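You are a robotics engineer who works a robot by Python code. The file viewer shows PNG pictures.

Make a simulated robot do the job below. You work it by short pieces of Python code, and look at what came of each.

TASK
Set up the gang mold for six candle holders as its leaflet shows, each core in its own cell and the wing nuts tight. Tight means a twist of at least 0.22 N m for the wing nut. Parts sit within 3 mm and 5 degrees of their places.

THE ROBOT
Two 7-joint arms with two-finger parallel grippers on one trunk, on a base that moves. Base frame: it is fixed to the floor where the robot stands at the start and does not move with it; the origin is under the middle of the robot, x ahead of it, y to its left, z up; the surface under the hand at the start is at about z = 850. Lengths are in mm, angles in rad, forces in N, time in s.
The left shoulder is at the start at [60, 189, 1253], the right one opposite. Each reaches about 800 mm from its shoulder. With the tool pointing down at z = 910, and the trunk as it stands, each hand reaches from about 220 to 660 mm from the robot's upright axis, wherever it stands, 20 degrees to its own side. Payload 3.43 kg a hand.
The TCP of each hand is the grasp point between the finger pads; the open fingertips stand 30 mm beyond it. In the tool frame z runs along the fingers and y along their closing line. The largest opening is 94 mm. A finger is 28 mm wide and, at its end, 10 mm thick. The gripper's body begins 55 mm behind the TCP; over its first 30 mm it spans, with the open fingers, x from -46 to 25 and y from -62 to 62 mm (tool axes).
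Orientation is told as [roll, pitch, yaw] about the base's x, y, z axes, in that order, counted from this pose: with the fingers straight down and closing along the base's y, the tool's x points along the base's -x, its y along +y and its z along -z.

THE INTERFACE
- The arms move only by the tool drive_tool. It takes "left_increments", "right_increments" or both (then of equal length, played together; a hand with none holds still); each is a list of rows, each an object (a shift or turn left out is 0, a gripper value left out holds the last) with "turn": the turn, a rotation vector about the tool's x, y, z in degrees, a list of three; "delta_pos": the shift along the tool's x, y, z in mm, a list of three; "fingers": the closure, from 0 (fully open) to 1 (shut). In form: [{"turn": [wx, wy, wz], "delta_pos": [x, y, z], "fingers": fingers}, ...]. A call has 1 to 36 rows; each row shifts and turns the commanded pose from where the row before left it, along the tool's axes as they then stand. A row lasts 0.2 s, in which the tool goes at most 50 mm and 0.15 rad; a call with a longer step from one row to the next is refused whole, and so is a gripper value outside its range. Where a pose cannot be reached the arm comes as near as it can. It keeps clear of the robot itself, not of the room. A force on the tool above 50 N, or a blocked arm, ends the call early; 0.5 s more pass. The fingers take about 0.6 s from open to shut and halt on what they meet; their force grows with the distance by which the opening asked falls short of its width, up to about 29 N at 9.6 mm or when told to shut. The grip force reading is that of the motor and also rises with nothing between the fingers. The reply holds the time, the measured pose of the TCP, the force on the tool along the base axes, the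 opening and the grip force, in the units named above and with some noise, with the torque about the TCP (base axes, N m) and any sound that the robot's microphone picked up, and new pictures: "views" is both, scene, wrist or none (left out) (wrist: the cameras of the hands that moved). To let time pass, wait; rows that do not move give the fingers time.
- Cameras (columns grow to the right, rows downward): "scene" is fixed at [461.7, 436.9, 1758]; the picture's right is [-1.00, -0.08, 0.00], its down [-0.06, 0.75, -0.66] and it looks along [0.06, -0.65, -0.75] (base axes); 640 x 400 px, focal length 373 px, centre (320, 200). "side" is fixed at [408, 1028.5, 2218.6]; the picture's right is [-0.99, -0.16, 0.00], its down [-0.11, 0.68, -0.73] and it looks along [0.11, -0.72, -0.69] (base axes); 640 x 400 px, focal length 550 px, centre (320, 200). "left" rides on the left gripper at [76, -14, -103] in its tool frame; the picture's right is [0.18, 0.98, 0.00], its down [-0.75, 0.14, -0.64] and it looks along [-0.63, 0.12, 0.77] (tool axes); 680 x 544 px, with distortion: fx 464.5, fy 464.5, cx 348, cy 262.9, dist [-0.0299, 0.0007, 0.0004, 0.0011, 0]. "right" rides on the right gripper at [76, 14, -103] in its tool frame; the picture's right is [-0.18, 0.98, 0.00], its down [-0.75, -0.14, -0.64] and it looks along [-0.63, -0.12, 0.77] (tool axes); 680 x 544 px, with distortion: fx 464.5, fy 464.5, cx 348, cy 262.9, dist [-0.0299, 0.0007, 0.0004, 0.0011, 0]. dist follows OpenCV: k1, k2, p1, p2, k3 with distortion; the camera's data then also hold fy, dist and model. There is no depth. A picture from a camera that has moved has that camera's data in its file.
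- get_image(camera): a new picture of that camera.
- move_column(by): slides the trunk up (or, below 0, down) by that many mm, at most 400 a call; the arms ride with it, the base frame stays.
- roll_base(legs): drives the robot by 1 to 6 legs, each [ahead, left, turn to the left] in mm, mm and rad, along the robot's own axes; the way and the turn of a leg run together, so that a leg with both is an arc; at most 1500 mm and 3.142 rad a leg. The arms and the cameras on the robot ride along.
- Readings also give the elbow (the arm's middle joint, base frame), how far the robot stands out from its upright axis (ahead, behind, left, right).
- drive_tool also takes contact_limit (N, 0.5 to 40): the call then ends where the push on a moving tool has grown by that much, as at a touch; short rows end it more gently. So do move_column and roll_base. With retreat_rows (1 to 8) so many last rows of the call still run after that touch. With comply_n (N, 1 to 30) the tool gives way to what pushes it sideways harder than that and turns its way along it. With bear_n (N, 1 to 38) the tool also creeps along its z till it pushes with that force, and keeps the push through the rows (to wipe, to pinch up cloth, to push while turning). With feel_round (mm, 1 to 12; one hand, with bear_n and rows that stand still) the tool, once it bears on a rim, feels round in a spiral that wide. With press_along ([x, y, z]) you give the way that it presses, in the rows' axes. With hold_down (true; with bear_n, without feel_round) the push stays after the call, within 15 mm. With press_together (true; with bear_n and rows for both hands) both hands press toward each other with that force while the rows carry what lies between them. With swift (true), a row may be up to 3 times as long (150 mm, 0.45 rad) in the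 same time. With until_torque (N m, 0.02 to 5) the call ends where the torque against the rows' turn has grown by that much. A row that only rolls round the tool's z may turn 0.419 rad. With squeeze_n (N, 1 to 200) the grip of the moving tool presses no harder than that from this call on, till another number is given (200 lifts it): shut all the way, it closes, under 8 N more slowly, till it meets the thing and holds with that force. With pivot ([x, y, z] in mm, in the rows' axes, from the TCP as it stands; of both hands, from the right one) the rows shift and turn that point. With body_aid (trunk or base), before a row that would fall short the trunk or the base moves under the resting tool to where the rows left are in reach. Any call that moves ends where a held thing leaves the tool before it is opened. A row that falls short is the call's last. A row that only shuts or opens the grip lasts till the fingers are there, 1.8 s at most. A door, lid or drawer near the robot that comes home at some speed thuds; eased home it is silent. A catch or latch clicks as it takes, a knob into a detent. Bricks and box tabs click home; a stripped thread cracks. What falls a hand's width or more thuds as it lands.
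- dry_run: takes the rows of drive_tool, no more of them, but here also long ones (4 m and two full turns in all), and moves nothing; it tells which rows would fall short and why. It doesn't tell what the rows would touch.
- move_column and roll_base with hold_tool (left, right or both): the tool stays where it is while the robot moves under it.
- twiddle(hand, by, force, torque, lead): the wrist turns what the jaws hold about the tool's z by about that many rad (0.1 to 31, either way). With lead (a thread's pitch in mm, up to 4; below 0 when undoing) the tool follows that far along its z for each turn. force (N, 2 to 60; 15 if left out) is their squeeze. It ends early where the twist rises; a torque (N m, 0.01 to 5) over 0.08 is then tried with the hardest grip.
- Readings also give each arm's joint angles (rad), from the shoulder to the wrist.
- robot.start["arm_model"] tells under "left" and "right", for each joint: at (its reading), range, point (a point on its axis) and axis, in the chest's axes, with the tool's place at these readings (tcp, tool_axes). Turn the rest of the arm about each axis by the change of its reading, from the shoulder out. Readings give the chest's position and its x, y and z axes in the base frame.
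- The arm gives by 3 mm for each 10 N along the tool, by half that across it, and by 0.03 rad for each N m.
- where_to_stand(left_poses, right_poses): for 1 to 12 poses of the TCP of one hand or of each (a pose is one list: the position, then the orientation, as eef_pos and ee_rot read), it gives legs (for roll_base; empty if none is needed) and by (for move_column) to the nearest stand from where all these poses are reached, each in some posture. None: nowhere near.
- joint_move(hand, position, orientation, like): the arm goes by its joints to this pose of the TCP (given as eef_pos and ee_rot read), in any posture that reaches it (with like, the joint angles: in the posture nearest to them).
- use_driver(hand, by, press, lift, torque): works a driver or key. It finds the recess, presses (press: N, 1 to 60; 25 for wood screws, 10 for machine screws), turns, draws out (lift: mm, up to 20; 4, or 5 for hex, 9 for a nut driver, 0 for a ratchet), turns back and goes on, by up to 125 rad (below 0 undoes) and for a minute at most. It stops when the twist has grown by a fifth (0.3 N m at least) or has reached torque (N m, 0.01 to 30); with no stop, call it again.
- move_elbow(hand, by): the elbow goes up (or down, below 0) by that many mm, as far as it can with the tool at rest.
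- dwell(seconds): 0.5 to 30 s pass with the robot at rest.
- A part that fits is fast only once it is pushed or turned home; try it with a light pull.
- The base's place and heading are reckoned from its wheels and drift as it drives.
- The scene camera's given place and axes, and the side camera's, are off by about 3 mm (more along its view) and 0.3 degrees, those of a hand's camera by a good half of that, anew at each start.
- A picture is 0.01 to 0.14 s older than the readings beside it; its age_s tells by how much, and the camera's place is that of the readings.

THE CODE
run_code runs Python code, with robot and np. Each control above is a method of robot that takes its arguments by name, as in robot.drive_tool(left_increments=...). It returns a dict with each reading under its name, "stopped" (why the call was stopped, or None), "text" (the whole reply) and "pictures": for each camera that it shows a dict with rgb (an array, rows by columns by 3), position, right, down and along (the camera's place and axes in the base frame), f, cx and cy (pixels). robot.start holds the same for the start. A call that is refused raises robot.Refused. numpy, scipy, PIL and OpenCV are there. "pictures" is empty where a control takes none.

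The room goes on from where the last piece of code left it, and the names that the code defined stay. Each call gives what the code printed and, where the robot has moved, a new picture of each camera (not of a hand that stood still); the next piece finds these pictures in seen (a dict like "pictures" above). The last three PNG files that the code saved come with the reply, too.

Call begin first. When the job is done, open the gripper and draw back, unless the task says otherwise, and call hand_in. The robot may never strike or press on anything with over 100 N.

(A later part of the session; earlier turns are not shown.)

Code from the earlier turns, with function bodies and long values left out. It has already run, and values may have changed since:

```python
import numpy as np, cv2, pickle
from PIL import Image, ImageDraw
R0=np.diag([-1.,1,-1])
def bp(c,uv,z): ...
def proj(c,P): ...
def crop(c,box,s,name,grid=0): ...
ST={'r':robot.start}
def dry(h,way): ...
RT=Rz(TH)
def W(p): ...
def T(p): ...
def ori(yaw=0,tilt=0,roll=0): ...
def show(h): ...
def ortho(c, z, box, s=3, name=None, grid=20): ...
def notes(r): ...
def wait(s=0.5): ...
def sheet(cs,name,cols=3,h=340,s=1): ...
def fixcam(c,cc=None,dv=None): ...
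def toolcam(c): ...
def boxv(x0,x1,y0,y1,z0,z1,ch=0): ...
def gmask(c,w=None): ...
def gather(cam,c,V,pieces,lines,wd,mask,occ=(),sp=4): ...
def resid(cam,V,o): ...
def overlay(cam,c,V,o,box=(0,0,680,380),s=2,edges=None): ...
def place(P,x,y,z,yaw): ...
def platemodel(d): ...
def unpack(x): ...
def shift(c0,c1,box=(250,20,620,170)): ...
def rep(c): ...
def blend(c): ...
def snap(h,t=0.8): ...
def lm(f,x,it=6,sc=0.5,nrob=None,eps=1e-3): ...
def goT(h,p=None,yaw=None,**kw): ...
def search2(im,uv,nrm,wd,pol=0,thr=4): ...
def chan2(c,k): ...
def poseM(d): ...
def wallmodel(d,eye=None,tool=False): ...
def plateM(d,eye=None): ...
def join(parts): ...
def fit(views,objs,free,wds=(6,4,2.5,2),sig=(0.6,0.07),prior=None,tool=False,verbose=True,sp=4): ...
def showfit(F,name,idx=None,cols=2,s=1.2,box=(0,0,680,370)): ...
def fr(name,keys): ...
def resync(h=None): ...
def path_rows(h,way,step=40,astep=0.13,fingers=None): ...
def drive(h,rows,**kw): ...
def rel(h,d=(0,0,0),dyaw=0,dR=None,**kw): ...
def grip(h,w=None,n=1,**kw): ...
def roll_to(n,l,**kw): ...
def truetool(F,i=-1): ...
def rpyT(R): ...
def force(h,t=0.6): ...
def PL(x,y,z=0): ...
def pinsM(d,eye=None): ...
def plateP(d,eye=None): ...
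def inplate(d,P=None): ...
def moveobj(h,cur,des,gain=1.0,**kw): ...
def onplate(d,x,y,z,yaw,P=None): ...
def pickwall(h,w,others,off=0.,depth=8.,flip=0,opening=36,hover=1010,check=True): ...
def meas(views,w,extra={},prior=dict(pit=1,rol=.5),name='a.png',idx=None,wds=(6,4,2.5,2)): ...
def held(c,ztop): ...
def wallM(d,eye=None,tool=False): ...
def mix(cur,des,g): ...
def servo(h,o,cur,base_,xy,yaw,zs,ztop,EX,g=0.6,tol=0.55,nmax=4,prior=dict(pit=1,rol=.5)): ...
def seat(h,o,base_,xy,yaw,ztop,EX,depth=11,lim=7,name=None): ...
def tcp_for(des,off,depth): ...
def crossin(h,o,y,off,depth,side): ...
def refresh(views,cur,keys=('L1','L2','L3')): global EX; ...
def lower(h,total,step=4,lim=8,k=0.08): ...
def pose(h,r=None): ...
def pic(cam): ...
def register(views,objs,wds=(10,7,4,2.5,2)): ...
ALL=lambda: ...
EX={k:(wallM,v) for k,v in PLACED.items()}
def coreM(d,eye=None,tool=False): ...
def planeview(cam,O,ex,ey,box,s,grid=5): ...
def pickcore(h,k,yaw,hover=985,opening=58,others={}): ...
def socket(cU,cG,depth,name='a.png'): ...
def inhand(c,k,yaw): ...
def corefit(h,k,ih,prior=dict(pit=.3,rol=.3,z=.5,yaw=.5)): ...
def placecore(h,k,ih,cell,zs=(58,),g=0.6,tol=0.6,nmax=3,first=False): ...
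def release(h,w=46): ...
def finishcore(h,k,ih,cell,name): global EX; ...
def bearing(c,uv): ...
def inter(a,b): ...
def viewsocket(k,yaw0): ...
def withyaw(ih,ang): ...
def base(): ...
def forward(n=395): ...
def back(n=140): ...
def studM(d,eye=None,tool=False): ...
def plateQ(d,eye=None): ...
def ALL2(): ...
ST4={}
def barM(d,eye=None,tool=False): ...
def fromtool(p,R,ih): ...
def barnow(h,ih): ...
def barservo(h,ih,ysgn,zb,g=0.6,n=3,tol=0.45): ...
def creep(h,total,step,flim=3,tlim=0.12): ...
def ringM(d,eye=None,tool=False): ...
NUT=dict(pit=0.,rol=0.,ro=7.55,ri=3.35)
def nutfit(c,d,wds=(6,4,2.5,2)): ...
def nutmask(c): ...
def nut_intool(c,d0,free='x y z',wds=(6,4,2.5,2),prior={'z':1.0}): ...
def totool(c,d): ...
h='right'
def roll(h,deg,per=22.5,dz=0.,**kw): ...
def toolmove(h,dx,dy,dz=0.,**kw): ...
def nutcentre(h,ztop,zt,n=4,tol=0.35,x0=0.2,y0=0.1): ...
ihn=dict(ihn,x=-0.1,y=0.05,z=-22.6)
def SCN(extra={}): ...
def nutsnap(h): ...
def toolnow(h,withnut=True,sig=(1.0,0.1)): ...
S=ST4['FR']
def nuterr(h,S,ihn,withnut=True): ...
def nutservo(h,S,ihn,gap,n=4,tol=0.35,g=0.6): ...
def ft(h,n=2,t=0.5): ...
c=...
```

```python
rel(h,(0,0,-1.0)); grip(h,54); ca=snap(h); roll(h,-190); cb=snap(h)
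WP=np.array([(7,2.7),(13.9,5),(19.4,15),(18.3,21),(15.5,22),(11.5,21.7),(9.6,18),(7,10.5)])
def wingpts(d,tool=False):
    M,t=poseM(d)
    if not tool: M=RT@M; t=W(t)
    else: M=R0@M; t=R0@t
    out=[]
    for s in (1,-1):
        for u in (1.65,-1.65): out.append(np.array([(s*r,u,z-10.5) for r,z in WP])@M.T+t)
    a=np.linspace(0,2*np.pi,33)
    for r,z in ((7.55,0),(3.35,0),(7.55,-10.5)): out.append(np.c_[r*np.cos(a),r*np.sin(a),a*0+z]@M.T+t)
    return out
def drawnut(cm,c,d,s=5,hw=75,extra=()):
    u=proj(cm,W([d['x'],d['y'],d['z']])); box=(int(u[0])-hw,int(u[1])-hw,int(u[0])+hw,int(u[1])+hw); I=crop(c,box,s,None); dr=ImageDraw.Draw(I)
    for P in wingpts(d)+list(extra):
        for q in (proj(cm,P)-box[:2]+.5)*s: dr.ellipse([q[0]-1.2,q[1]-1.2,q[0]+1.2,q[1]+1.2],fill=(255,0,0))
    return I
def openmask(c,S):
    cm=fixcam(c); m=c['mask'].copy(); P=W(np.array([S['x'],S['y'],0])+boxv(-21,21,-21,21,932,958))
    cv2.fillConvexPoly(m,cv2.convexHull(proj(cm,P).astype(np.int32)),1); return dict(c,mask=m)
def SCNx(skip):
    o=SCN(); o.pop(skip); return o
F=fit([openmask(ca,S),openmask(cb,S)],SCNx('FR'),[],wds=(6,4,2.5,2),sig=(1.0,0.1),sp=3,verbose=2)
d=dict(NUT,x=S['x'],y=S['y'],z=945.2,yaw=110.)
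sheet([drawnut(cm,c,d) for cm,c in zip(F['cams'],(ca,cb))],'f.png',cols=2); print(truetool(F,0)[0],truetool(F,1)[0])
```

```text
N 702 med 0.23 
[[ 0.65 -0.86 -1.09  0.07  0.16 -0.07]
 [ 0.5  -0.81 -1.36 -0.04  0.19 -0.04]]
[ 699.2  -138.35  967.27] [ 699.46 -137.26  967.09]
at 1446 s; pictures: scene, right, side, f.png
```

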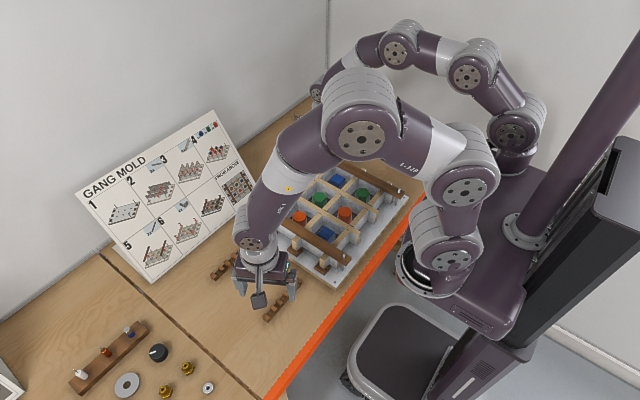

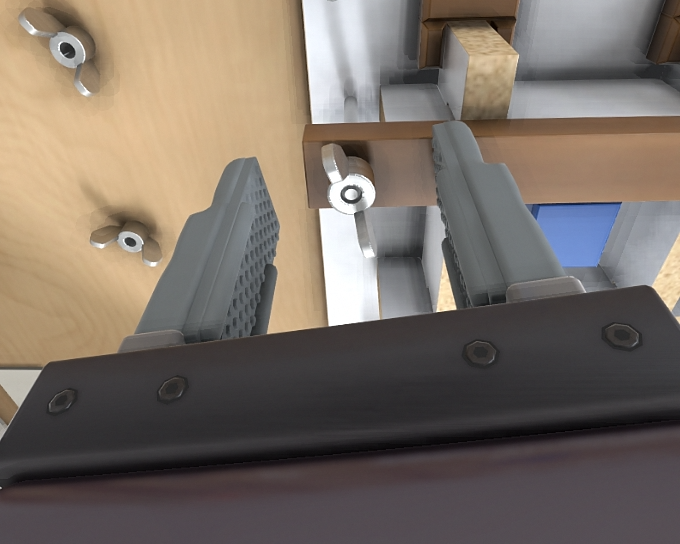

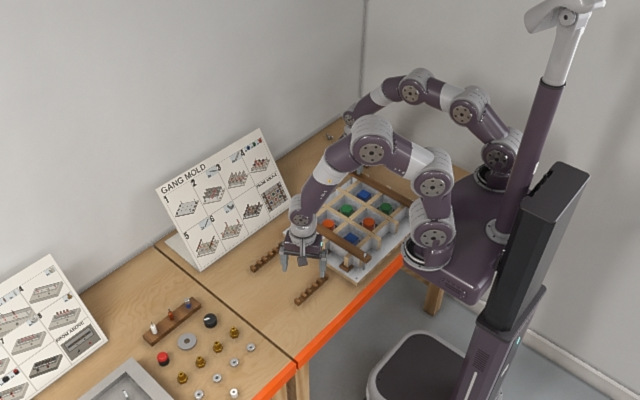

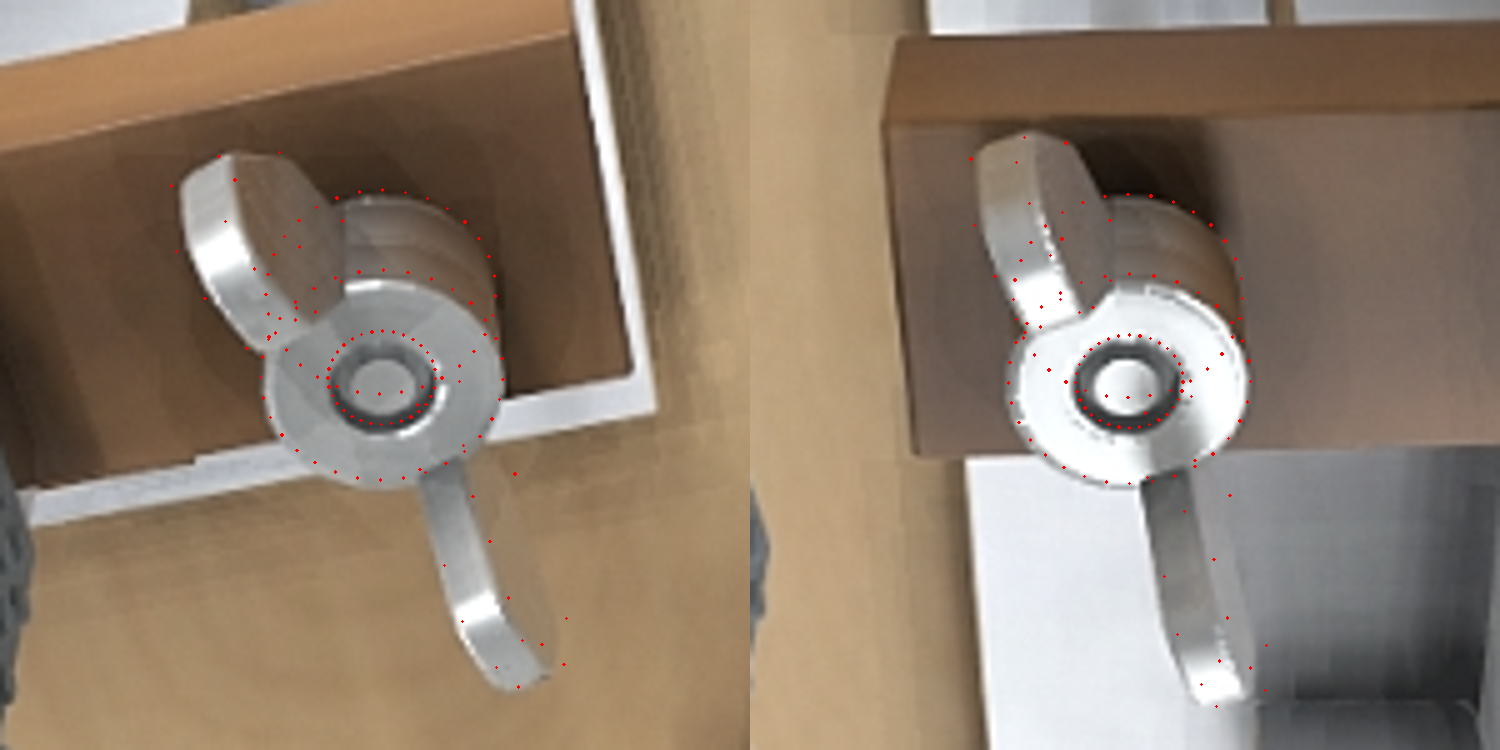

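```python
def tipM(d,eye=None,tool=False):
    n=16; a=np.arange(n+1)*2*np.pi/n
    V=[(0,0,0)]+[(d['rt']*np.cos(q),d['rt']*np.sin(q),0) for q in a]; ln=[(1+m,2+m,0,'L',-1,(0,)) for m in range(n)]
    i0=len(V); V+=[tuple(q) for q in boxv(-.1,.1,-.1,.1,-9,-8.8)]
    return W(np.array(V)+[d['x'],d['y'],d['z']]),[(list(range(i0,i0+8)),None,0)],ln
def ringO(d,eye=None,tool=False):
    V,pc,ln=ringM(d,eye,tool); k=len(ln)-24; return V,pc,ln[:k]
def look(h,nm,nd,draw=False):
    """open fingers round the nut: true tool pose, hub height"""
    S=ST4[nm]; c=snap(h)
    F=fit([openmask(c,S)],SCNx(nm),[],wds=(6,4,2.5,2),sig=(1.0,0.1),sp=3,verbose=False); p,R=truetool(F); cm=F['cams'][0]
    cc=dict(cm,mask=nutmask(c))
    G_=fit([cc],{'n':(ringO,nd)},fr('n','x y z'),wds=(5,3,2),sp=2,sig=None,verbose=False,prior={'x':0.15,'y':0.15,'z':3})
    return p,R,G_['D']['n'],cm,c
def stroke(h,nm,nd,deg=180,lead=10,lag=20,per=22,tlim=None,sq=15):
    """nd: nut (z of hub top, yaw of wings) ; tool is open beside it"""
    S=ST4[nm]; p,R,d,cm,c=look(h,nm,nd); e=p-np.array([S['x'],S['y'],nd['z']+22.3])
    if np.abs(e[:2]).max()>0.45 or abs(e[2])>0.7: rel(h,-0.7*e)
    grip(h,None,squeeze_n=sq); Fa,ta=ft(h,1)
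    kw={} if tlim is None else dict(until_torque=tlim)
    r=roll(h,deg+lag-lead,per=per,**kw); Fb,tb=ft(h,1); y=rpyT(pose(h)[1])[2]; w=ST['r'][h+'_width']
    print('hub z %.2f (model %.2f)'%(d['z'],nd['z']),'e',e,'| F',Fa,Fb,'tq',tb,'yaw %.1f w %.1f'%(y,w),r['stopped'] or '')
    return r,drawnut(cm,c,nd,s=4,hw=70)
ND={'FR':dict(NUT,x=S['x'],y=S['y'],z=945.9,yaw=108.5)}
ims=[]
for i in range(4):
    r,I=stroke(h,'FR',ND['FR']); ims.append(I)
    grip(h,54); roll(h,-190); ND['FR']['z']-=0.5; rel(h,(0,0,-0.5))
p,R,d,cm,c=look(h,'FR',ND['FR']); print(d['z'],p,rpyT(R)); ims.append(drawnut(cm,c,ND['FR'],s=4,hw=70)); sheet(ims,'f.png',cols=3)
```

```text
hub z 945.74 (model 945.90) e [ 0.38  0.32 -1.12] | F [-0.75  0.36 -0.04] [-0.3   3.34  0.37] tq [ 0.09  0.03 -0.01] yaw -92.1 w 13.4 
hub z 945.20 (model 945.40) e [ 0.29 -0.43 -0.29] | F [-0.66  0.06 -0.14] [-2.29  1.83 -0.14] tq [ 0.02 -0.07  0.04] yaw -92.3 w 13.6 
hub z 944.76 (model 944.90) e [ 0.4  -0.41  0.03] | F [-0.95 -0.28 -0.08] [-0.68  3.85  0.1 ] tq [ 0.07 -0.02  0.05] yaw -92.4 w 13.4 
hub z 943.88 (model 944.40) e [-0.35  0.2   0.24] | F [-0.55 -0.25  0.03] [-1.12  3.   -0.22] tq [0.04 0.   0.02] yaw -92.4 w 13.7 
943.7465499200578 [ 699.59 -137.5   966.55] [ 0.09  0.04 98.15]
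at 1486 s; pictures: scene, side, f.png
```

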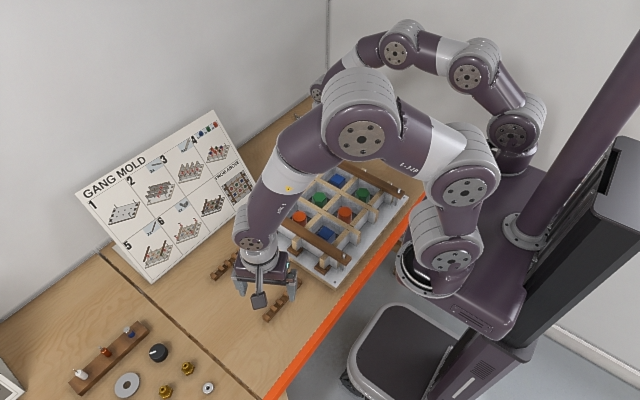

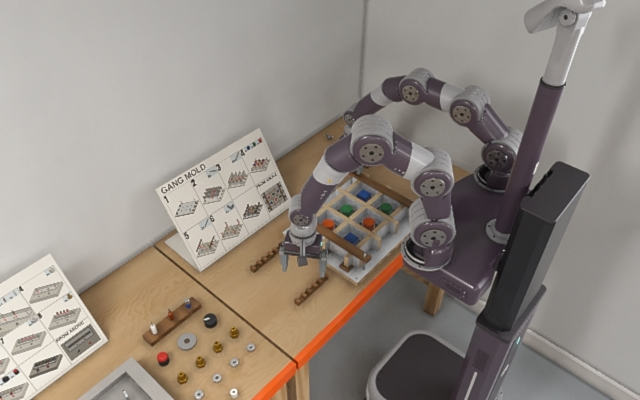

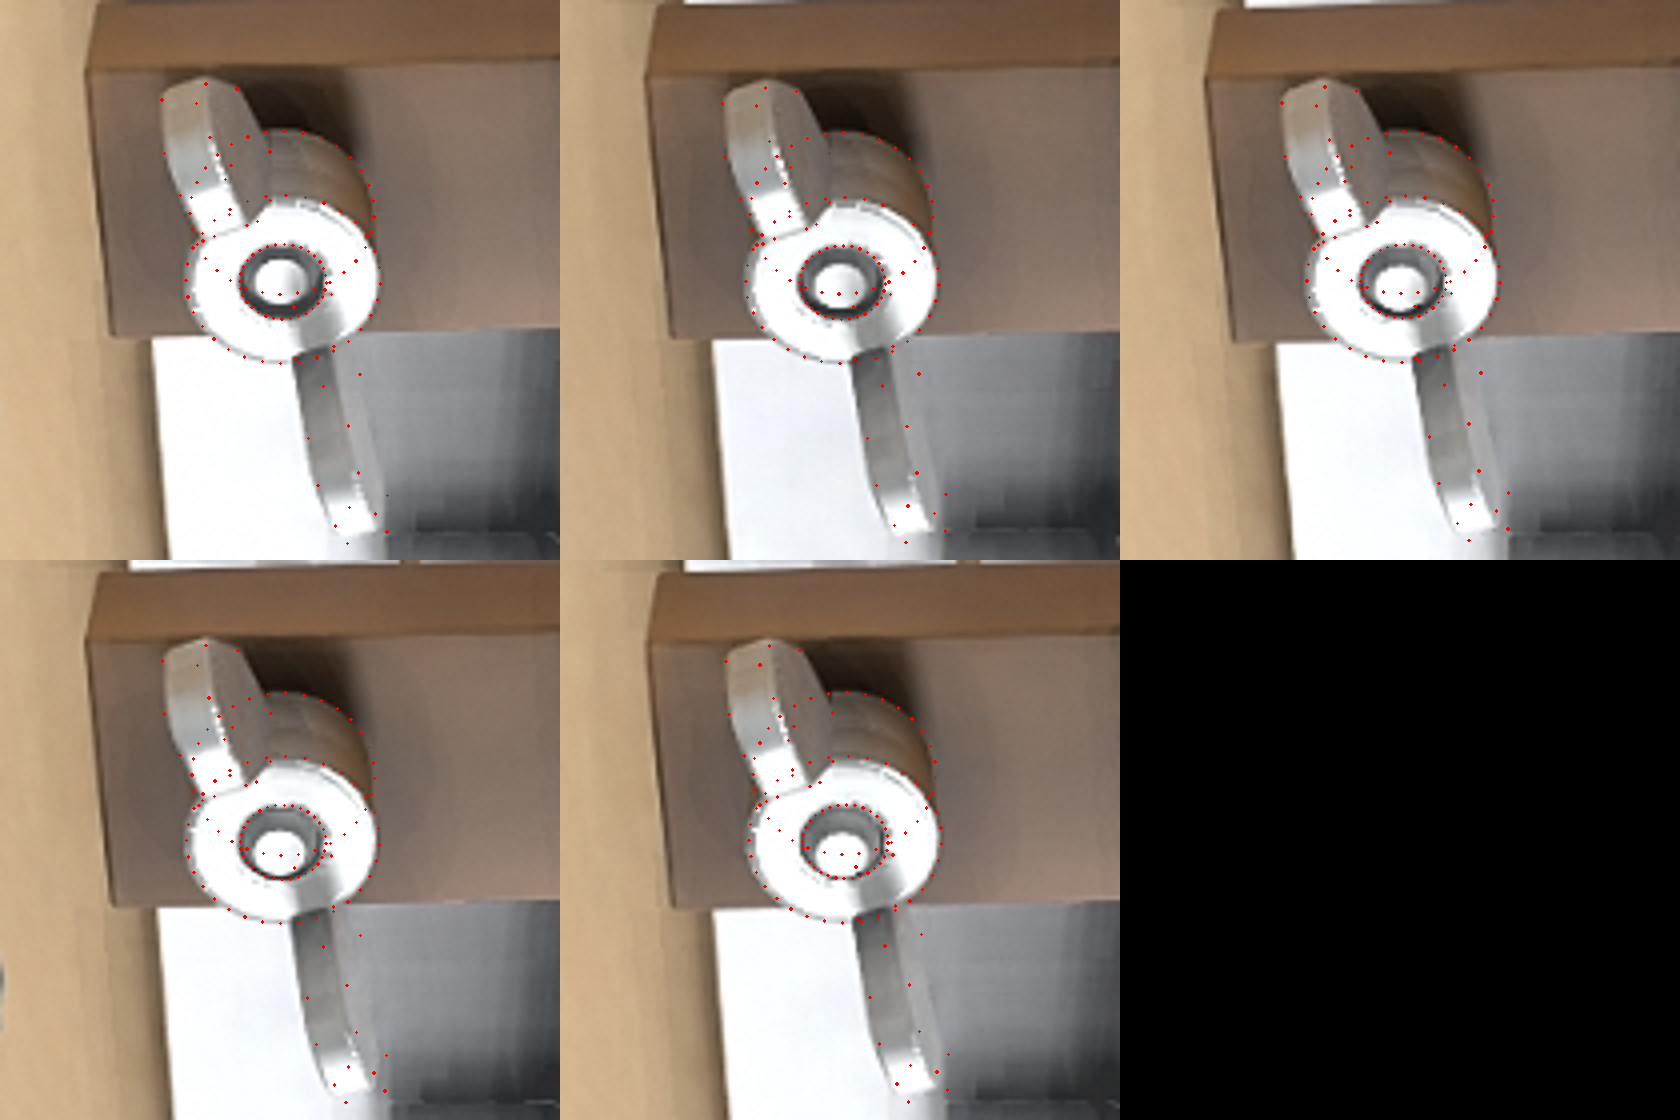

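```python
ND['FR']['z']=943.8
rel(h,(0,0,45),step=12); goT(h,(660,-150,1040),0)
def nutocc(d,eye=None,tool=False):
    return W(np.array([d['x'],d['y'],0])+boxv(-20,20,-20,20,932.5,957)),[(list(range(8)),None,0)],[]
EX['nFR']=(nutocc,dict(x=S['x'],y=S['y']))
forward(395)
print(dry('right',[(W((930,-311,950)),ori(0)),(W((944,-311,882)),None)]))
goT('right',(850,-300,1000),0); goT('right',(935,-311,925),0); a=snap('right')
print(dry('left',[(W((700,0,1040)),ori(-25)),(W((827,-60,930)),None),(W((827,-60,882)),None)]))
goT('left',(700,20,1040),-25); goT('left',(820,-57,925),-25); b=snap('left')
sheet([crop(c,(250,60,450,260),4,None,grid=20) for c in (a,b)],'f.png',cols=2)
```

```text
base [388.49  -3.27  -0.58] None
register: med 0.20 N 822 yaw -0.05 shift [ 3.74 -0.01 -1.21] scatter [0.28 0.55 0.52]
[392.27  -3.    -0.63]
every row is in reach
every row is in reach
at 1511 s; pictures: scene, right, left, side, f.png
```

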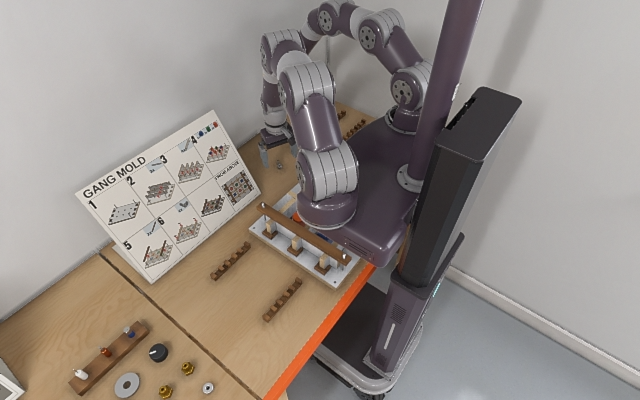

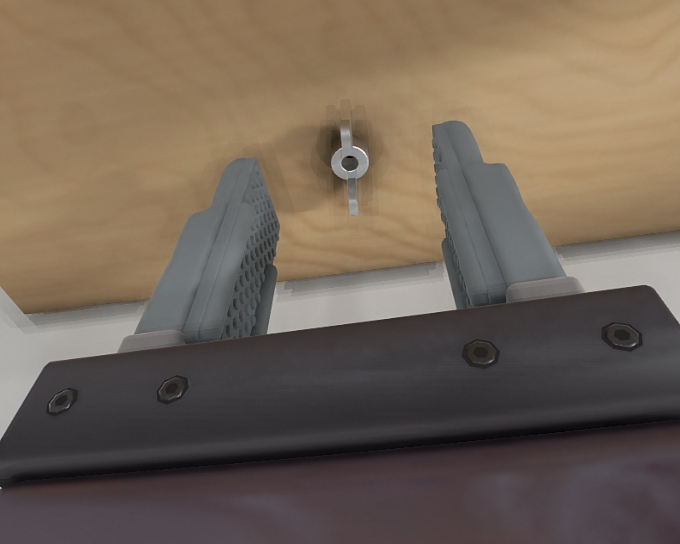

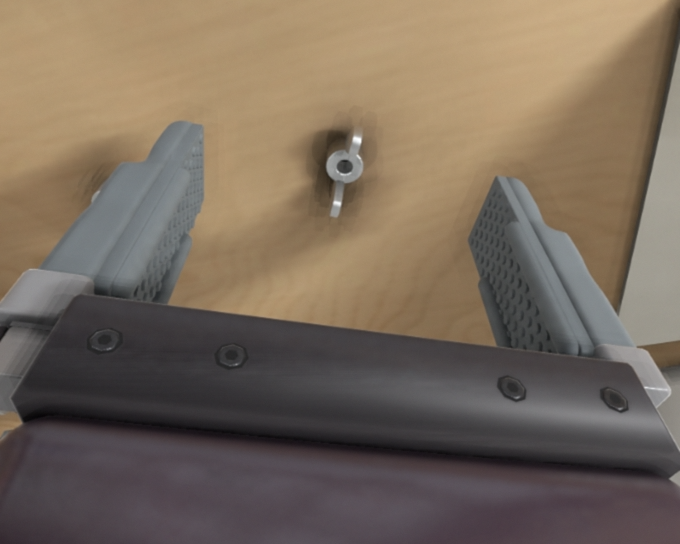

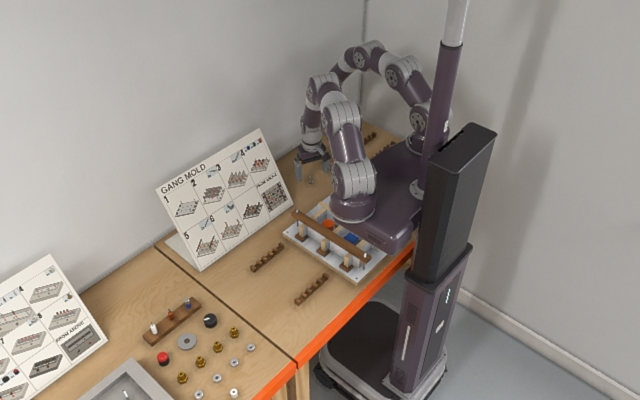

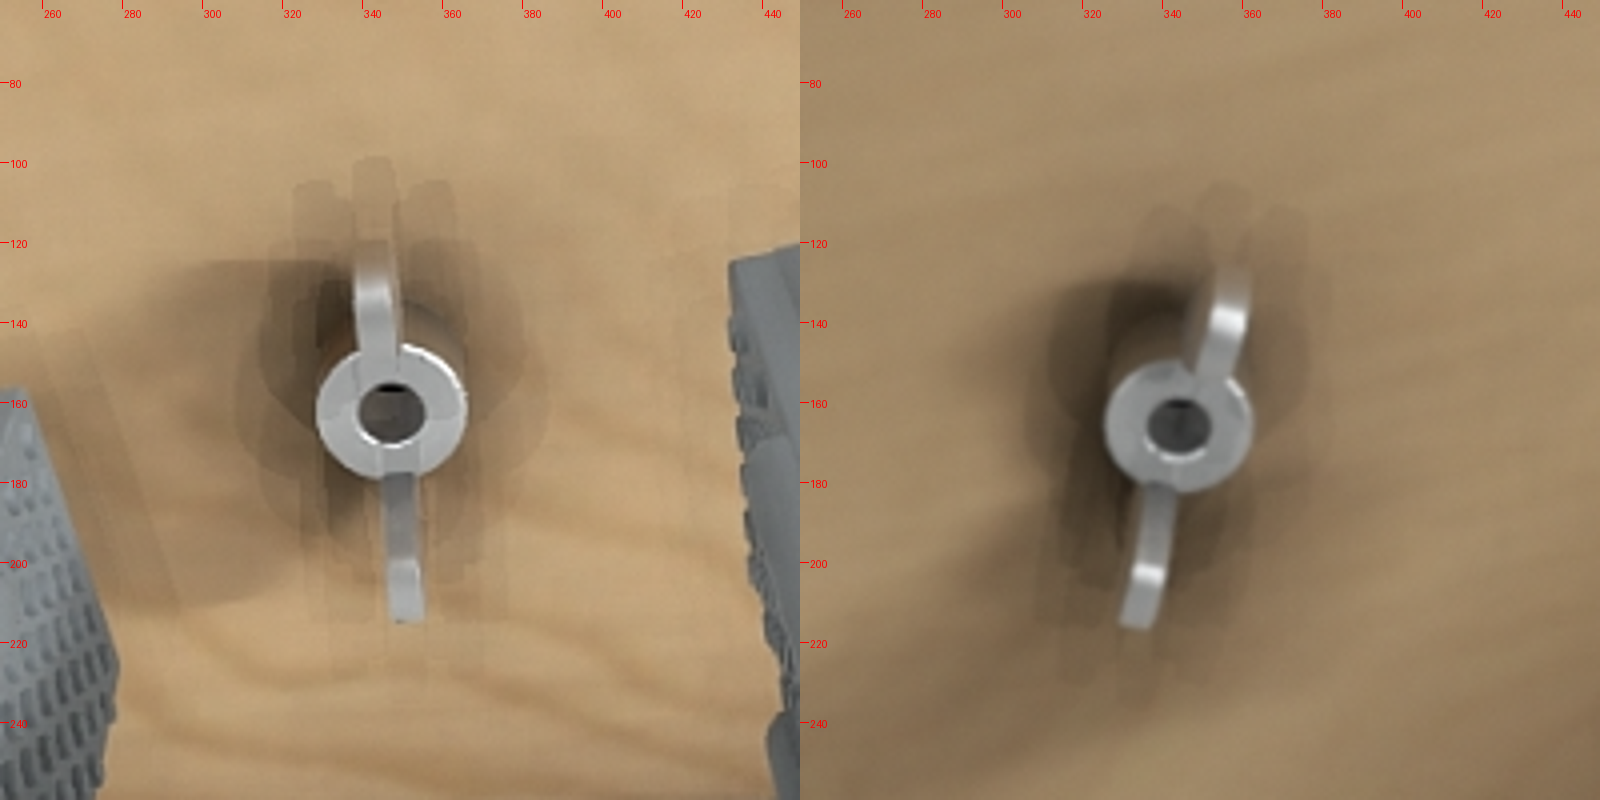

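```python
def nutpose(c,hub,w1,w2):
    cm=fixcam(c); p=T(bp(cm,hub,859.7)); A=T(bp(cm,w1,870.5)); B=T(bp(cm,w2,870.5))
    return dict(NUT,x=float(p[0]),y=float(p[1]),z=859.7,yaw=float(np.degrees(np.arctan2(*(B-A)[1::-1]))))
def picknut(h,N,x0=0.2,y0=0.1):
    goT(h,(N['x'],N['y'],915),N['yaw']); grip(h,32,squeeze_n=15)
    goT(h,(N['x'],N['y'],895),step=8)
    goT(h,(N['x'],N['y'],884),step=5,contact_limit=5)
    d,F=nutcentre(h,859.7,882.0,x0=x0,y0=y0); I0=overlay(F['cams'][0],F['views'][0],F['V'],F['obs'][0],(270,100,430,280),4)
    assert abs(d['x'])<1.2 and abs(d['y'])<1.5
    grip(h,None); show(h)
    rel(h,(0,0,15),step=6); c=snap(h); show(h); d2,F=nut_intool(c,d,'x y',prior={'z':0.5})
    return dict(d,y=0.05),[I0,overlay(F['cams'][0],F['views'][0],F['V'],F['obs'][0],(270,100,430,280),4)]
N4=nutpose(a,(347.3,162),(342.8,133),(350.7,212)); N2=nutpose(b,(344.2,165.5),(356.3,139),(333.8,214)); print(N4,N2)
IH={}
IH['right'],i1=picknut('right',N4)
goT('right',(900,-311,960)); goT('right',(740,-300,1040))
IH['left'],i2=picknut('left',N2,0.,0.)
sheet(i1+i2,'f.png',cols=2); print(IH)
```

```text
{'pit': 0.0, 'rol': 0.0, 'ro': 7.55, 'ri': 3.35, 'x': 948.1809602851796, 'y': -311.66480238591413, 'z': 859.7, 'yaw': -5.659528015065376} {'pit': 0.0, 'rol': 0.0, 'ro': 7.55, 'ri': 3.35, 'x': 828.9797719493146, 'y': -61.43272643061877, 'z': 859.7, 'yaw': -29.43612032630232}
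N 72 med 0.08 n.x=-0.27(0.26) n.y=-0.85(0.07) n.z=-23.59(0.43)
N 72 med 0.06 n.x=-0.10(0.26) n.y=0.29(0.07) n.z=-22.90(0.42)
right T [ 948.84 -312.53  882.2 ] rpyT [-0.11  0.   -5.5 ] F [-0.82  0.2   2.4 ] tq [ 0.02  0.05 -0.01] w 14.1 g 14.0 q [ 0.22  1.19  0.37  0.88 -0.    0.69 -0.13]
right T [ 948.83 -311.72  896.7 ] rpyT [ 0.   0.  -5.5] F [-0.45 -0.04 -0.6 ] tq [ 0.02 -0.01  0.01] w 14.1 g 13.7 q [ 0.22  1.15  0.38  0.91 -0.    0.71 -0.13]
N 39 med 0.18 n.x=0.21(0.11) n.y=-0.17(0.09)
N 60 med 0.26 n.x=-0.58(0.29) n.y=0.24(0.08) n.z=-24.76(0.46)
N 64 med 0.21 n.x=0.01(0.29) n.y=0.55(0.08) n.z=-22.20(0.45)
left T [828.68 -59.6  882.6 ] rpyT [ -0.    -0.23 -29.28] F [-0.02  0.22 -0.3 ] tq [ 0.04 -0.01  0.  ] w 14.1 g 14.3 q [-0.57  0.95  0.56  1.16  0.    0.46  0.07]
left T [828.88 -61.34 898.5 ] rpyT [ -0.    -0.23 -29.28] F [ 0.1  -0.17  0.1 ] tq [-0.01  0.02  0.03] w 14.1 g 13.3 q [-0.57  0.91  0.56  1.2   0.    0.47  0.07]
N 32 med 0.36 n.x=-0.35(0.12) n.y=0.01(0.12)
{'right': {'pit': 0.0, 'rol': 0.0, 'ro': 7.55, 'ri': 3.35, 'x': -0.10434272391698482, 'y': 0.05, 'z': -22.896891743402854, 'yaw': 0.0}, 'left': {'pit': 0.0, 'rol': 0.0, 'ro': 7.55, 'ri': 3.35, 'x': 0.01053261060118103, 'y': 0.05, 'z': -22.202499683185938, 'yaw': 0.0}}
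at 1535 s; pictures: scene, right, left, side, f.png
```

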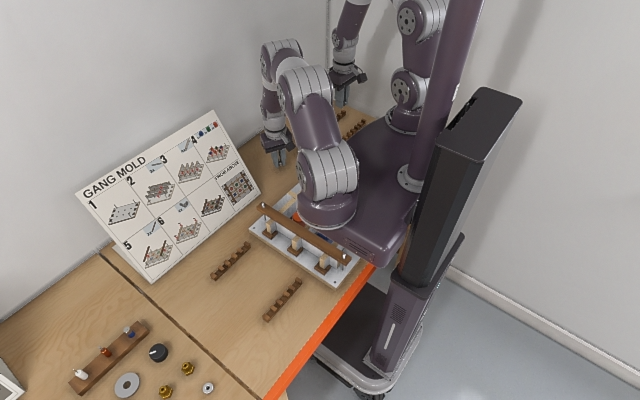

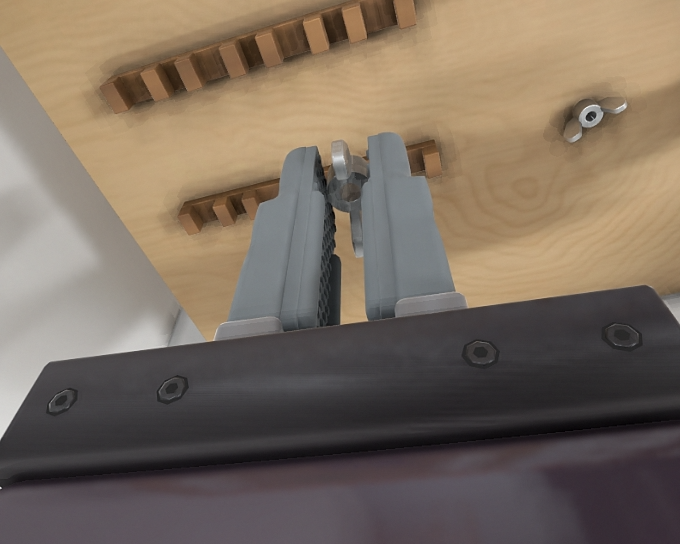

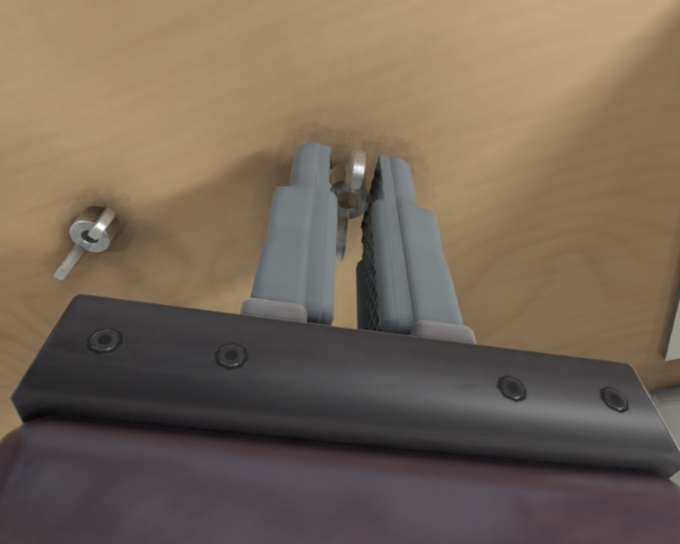

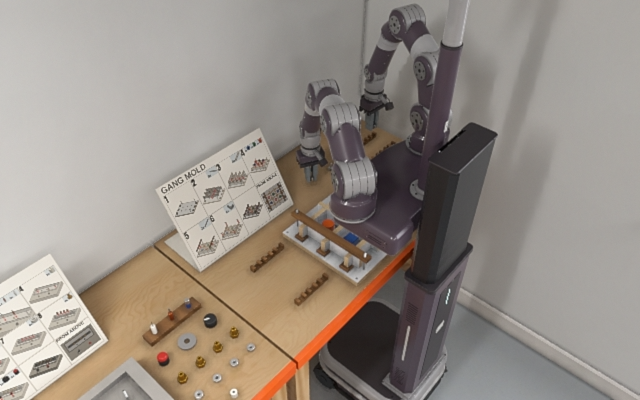

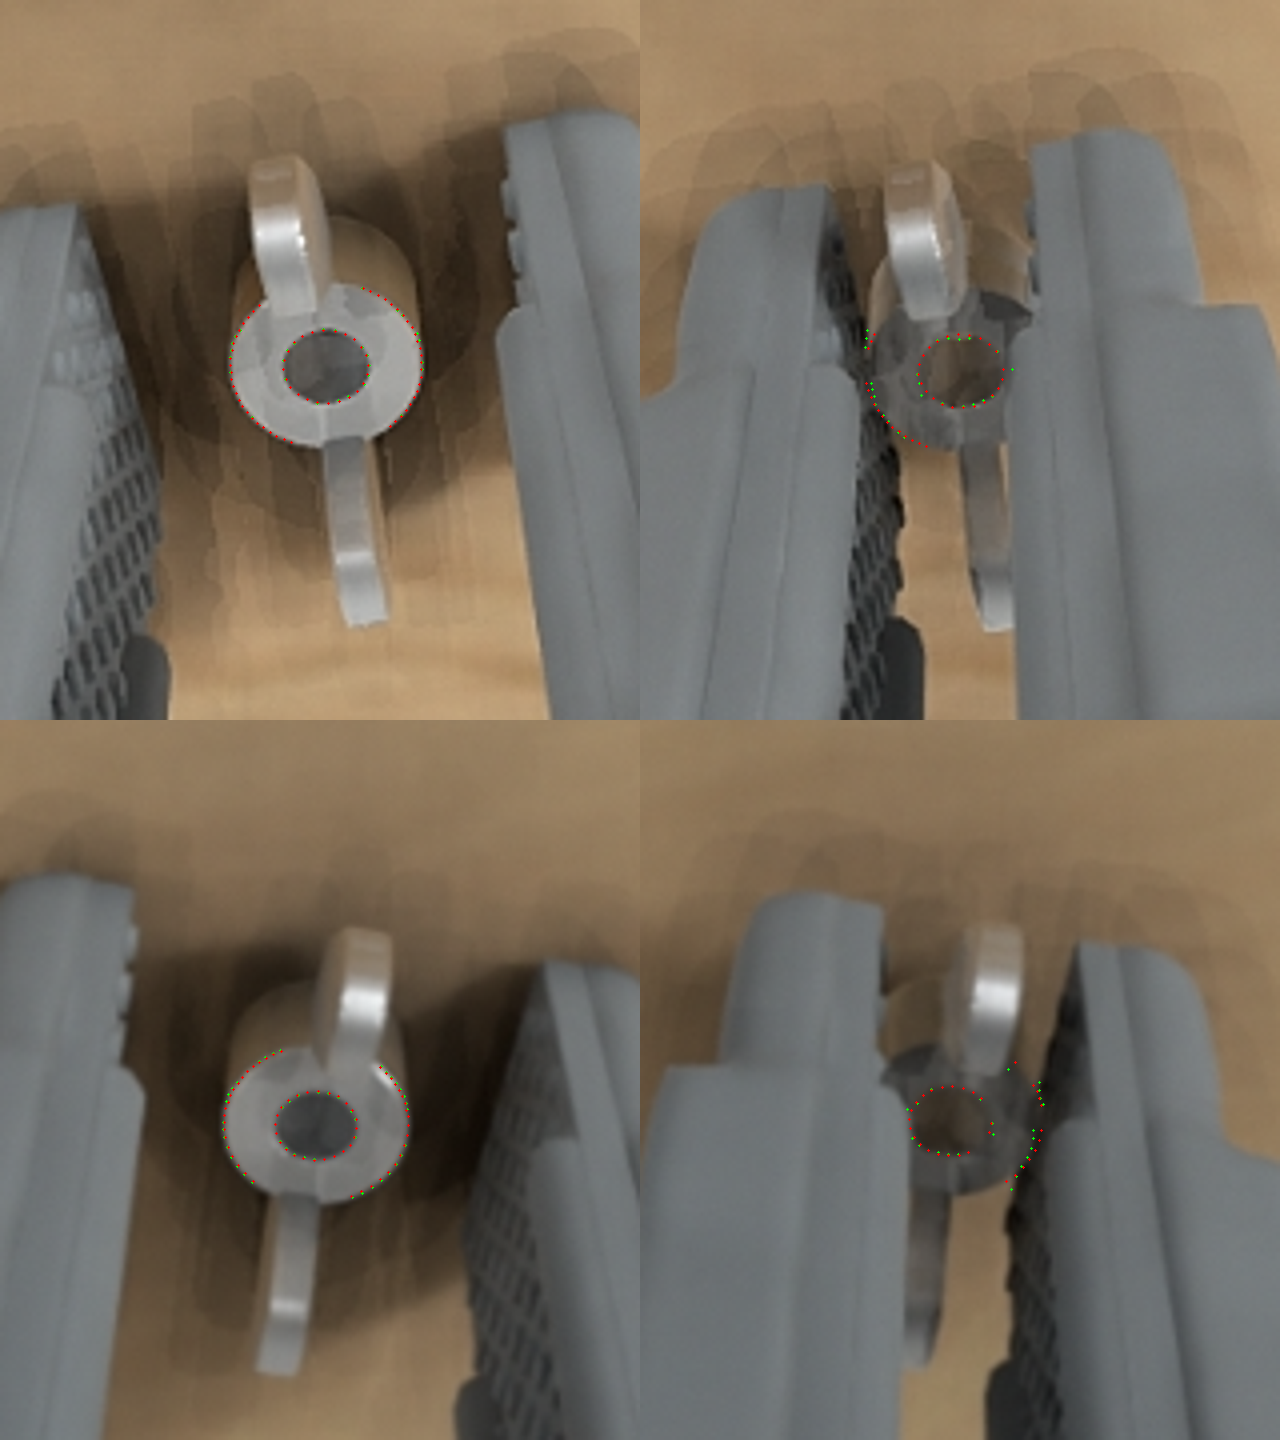

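```python
IH['right']['x']=0.1; IH['left']['x']=-0.3
goT('left',(810,-55,970),step=20); goT('left',(720,0,1040)); goT('left',(716,200,1045),-30)
roll_to(150,0)
goT('left',(520,170,1040),-30); goT('right',(520,-170,1040),30)
register([nutsnap('left'),nutsnap('right')],SCN()); print(base())
goT('right',(500,-300,1040),0)
h='left'; S=ST4['FL']; vs=[]
for y in (-85,0,88):
    t=dry(h,[(W((S['x'],S['y'],1022)),ori(y))]); print(t[:150])
    goT(h,(S['x'],S['y'],1022),y); vs.append(nutsnap(h)); show(h)
F=fit(vs,SCN(),fr('FL','x y')+fr('BL','x y yaw'),wds=(6,4,2.5,2),sig=(1.5,0.12),sp=3,verbose=2); print(S,inplate(F['D']['BL'])); showfit(F,'f.png',cols=2,s=1.25)
sheet([overlay(F['cams'][i],vs[i],F['V'],F['obs'][i],(290,50,400,180),5) for i in range(3)],'g.png',cols=3)
```

```text
base [156.59   2.87  -0.69] None
register: med 0.21 N 989 yaw -0.11 shift [-4.69  1.89 -0.43] scatter [0.09 0.18 0.49]
[151.91   5.53  -0.8 ]
every row is in reach
left T [ 703.2   149.31 1021.2 ] rpyT [  0.17   0.17 -84.91] F [-0.19  0.12  0.  ] tq [-0.03  0.03 -0.04] w 14.0 g 13.0 q [-0.07  0.78  0.4   1.17 -0.    0.8  -1.4 ]
every row is in reach
left T [ 704.01  149.32 1022.5 ] rpyT [-0.11  0.34 -0.51] F [0.24 0.38 0.8 ] tq [-0.   -0.01  0.05] w 14.0 g 13.3 q [-0.07  0.78  0.4   1.16  0.    0.81  0.07]
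every row is in reach
left T [ 703.39  149.77 1021.4 ] rpyT [ 0.4   0.11 87.78] F [-0.17 -0.1  -0.3 ] tq [-0.03  0.02  0.  ] w 14.0 g 14.3 q [-0.07  0.78  0.39  1.16  0.01  0.81  1.61]
N 1466 med 0.18 FL.x=704.84(0.11) FL.y=151.00(0.16) BL.x=561.91(0.10) BL.y=154.38(0.11) BL.yaw=-0.91(0.05)
[[-0.97 -0.03  0.48  0.18  0.32  0.13]
 [-0.28 -0.3  -1.12 -0.16  0.11  0.01]
 [ 0.6   0.06 -0.82  0.    0.23  0.13]]
{'x': 704.3307488691839, 'y': 150.5914113297522, 'z': 945.7, 'r': 2.95, 'c': 1.0, 'z0': 915.0} [ -0.36 145.09  63.8    0.19   0.     0.  ]
at 1558 s; pictures: scene, right, left, side, f.png, g.png
```

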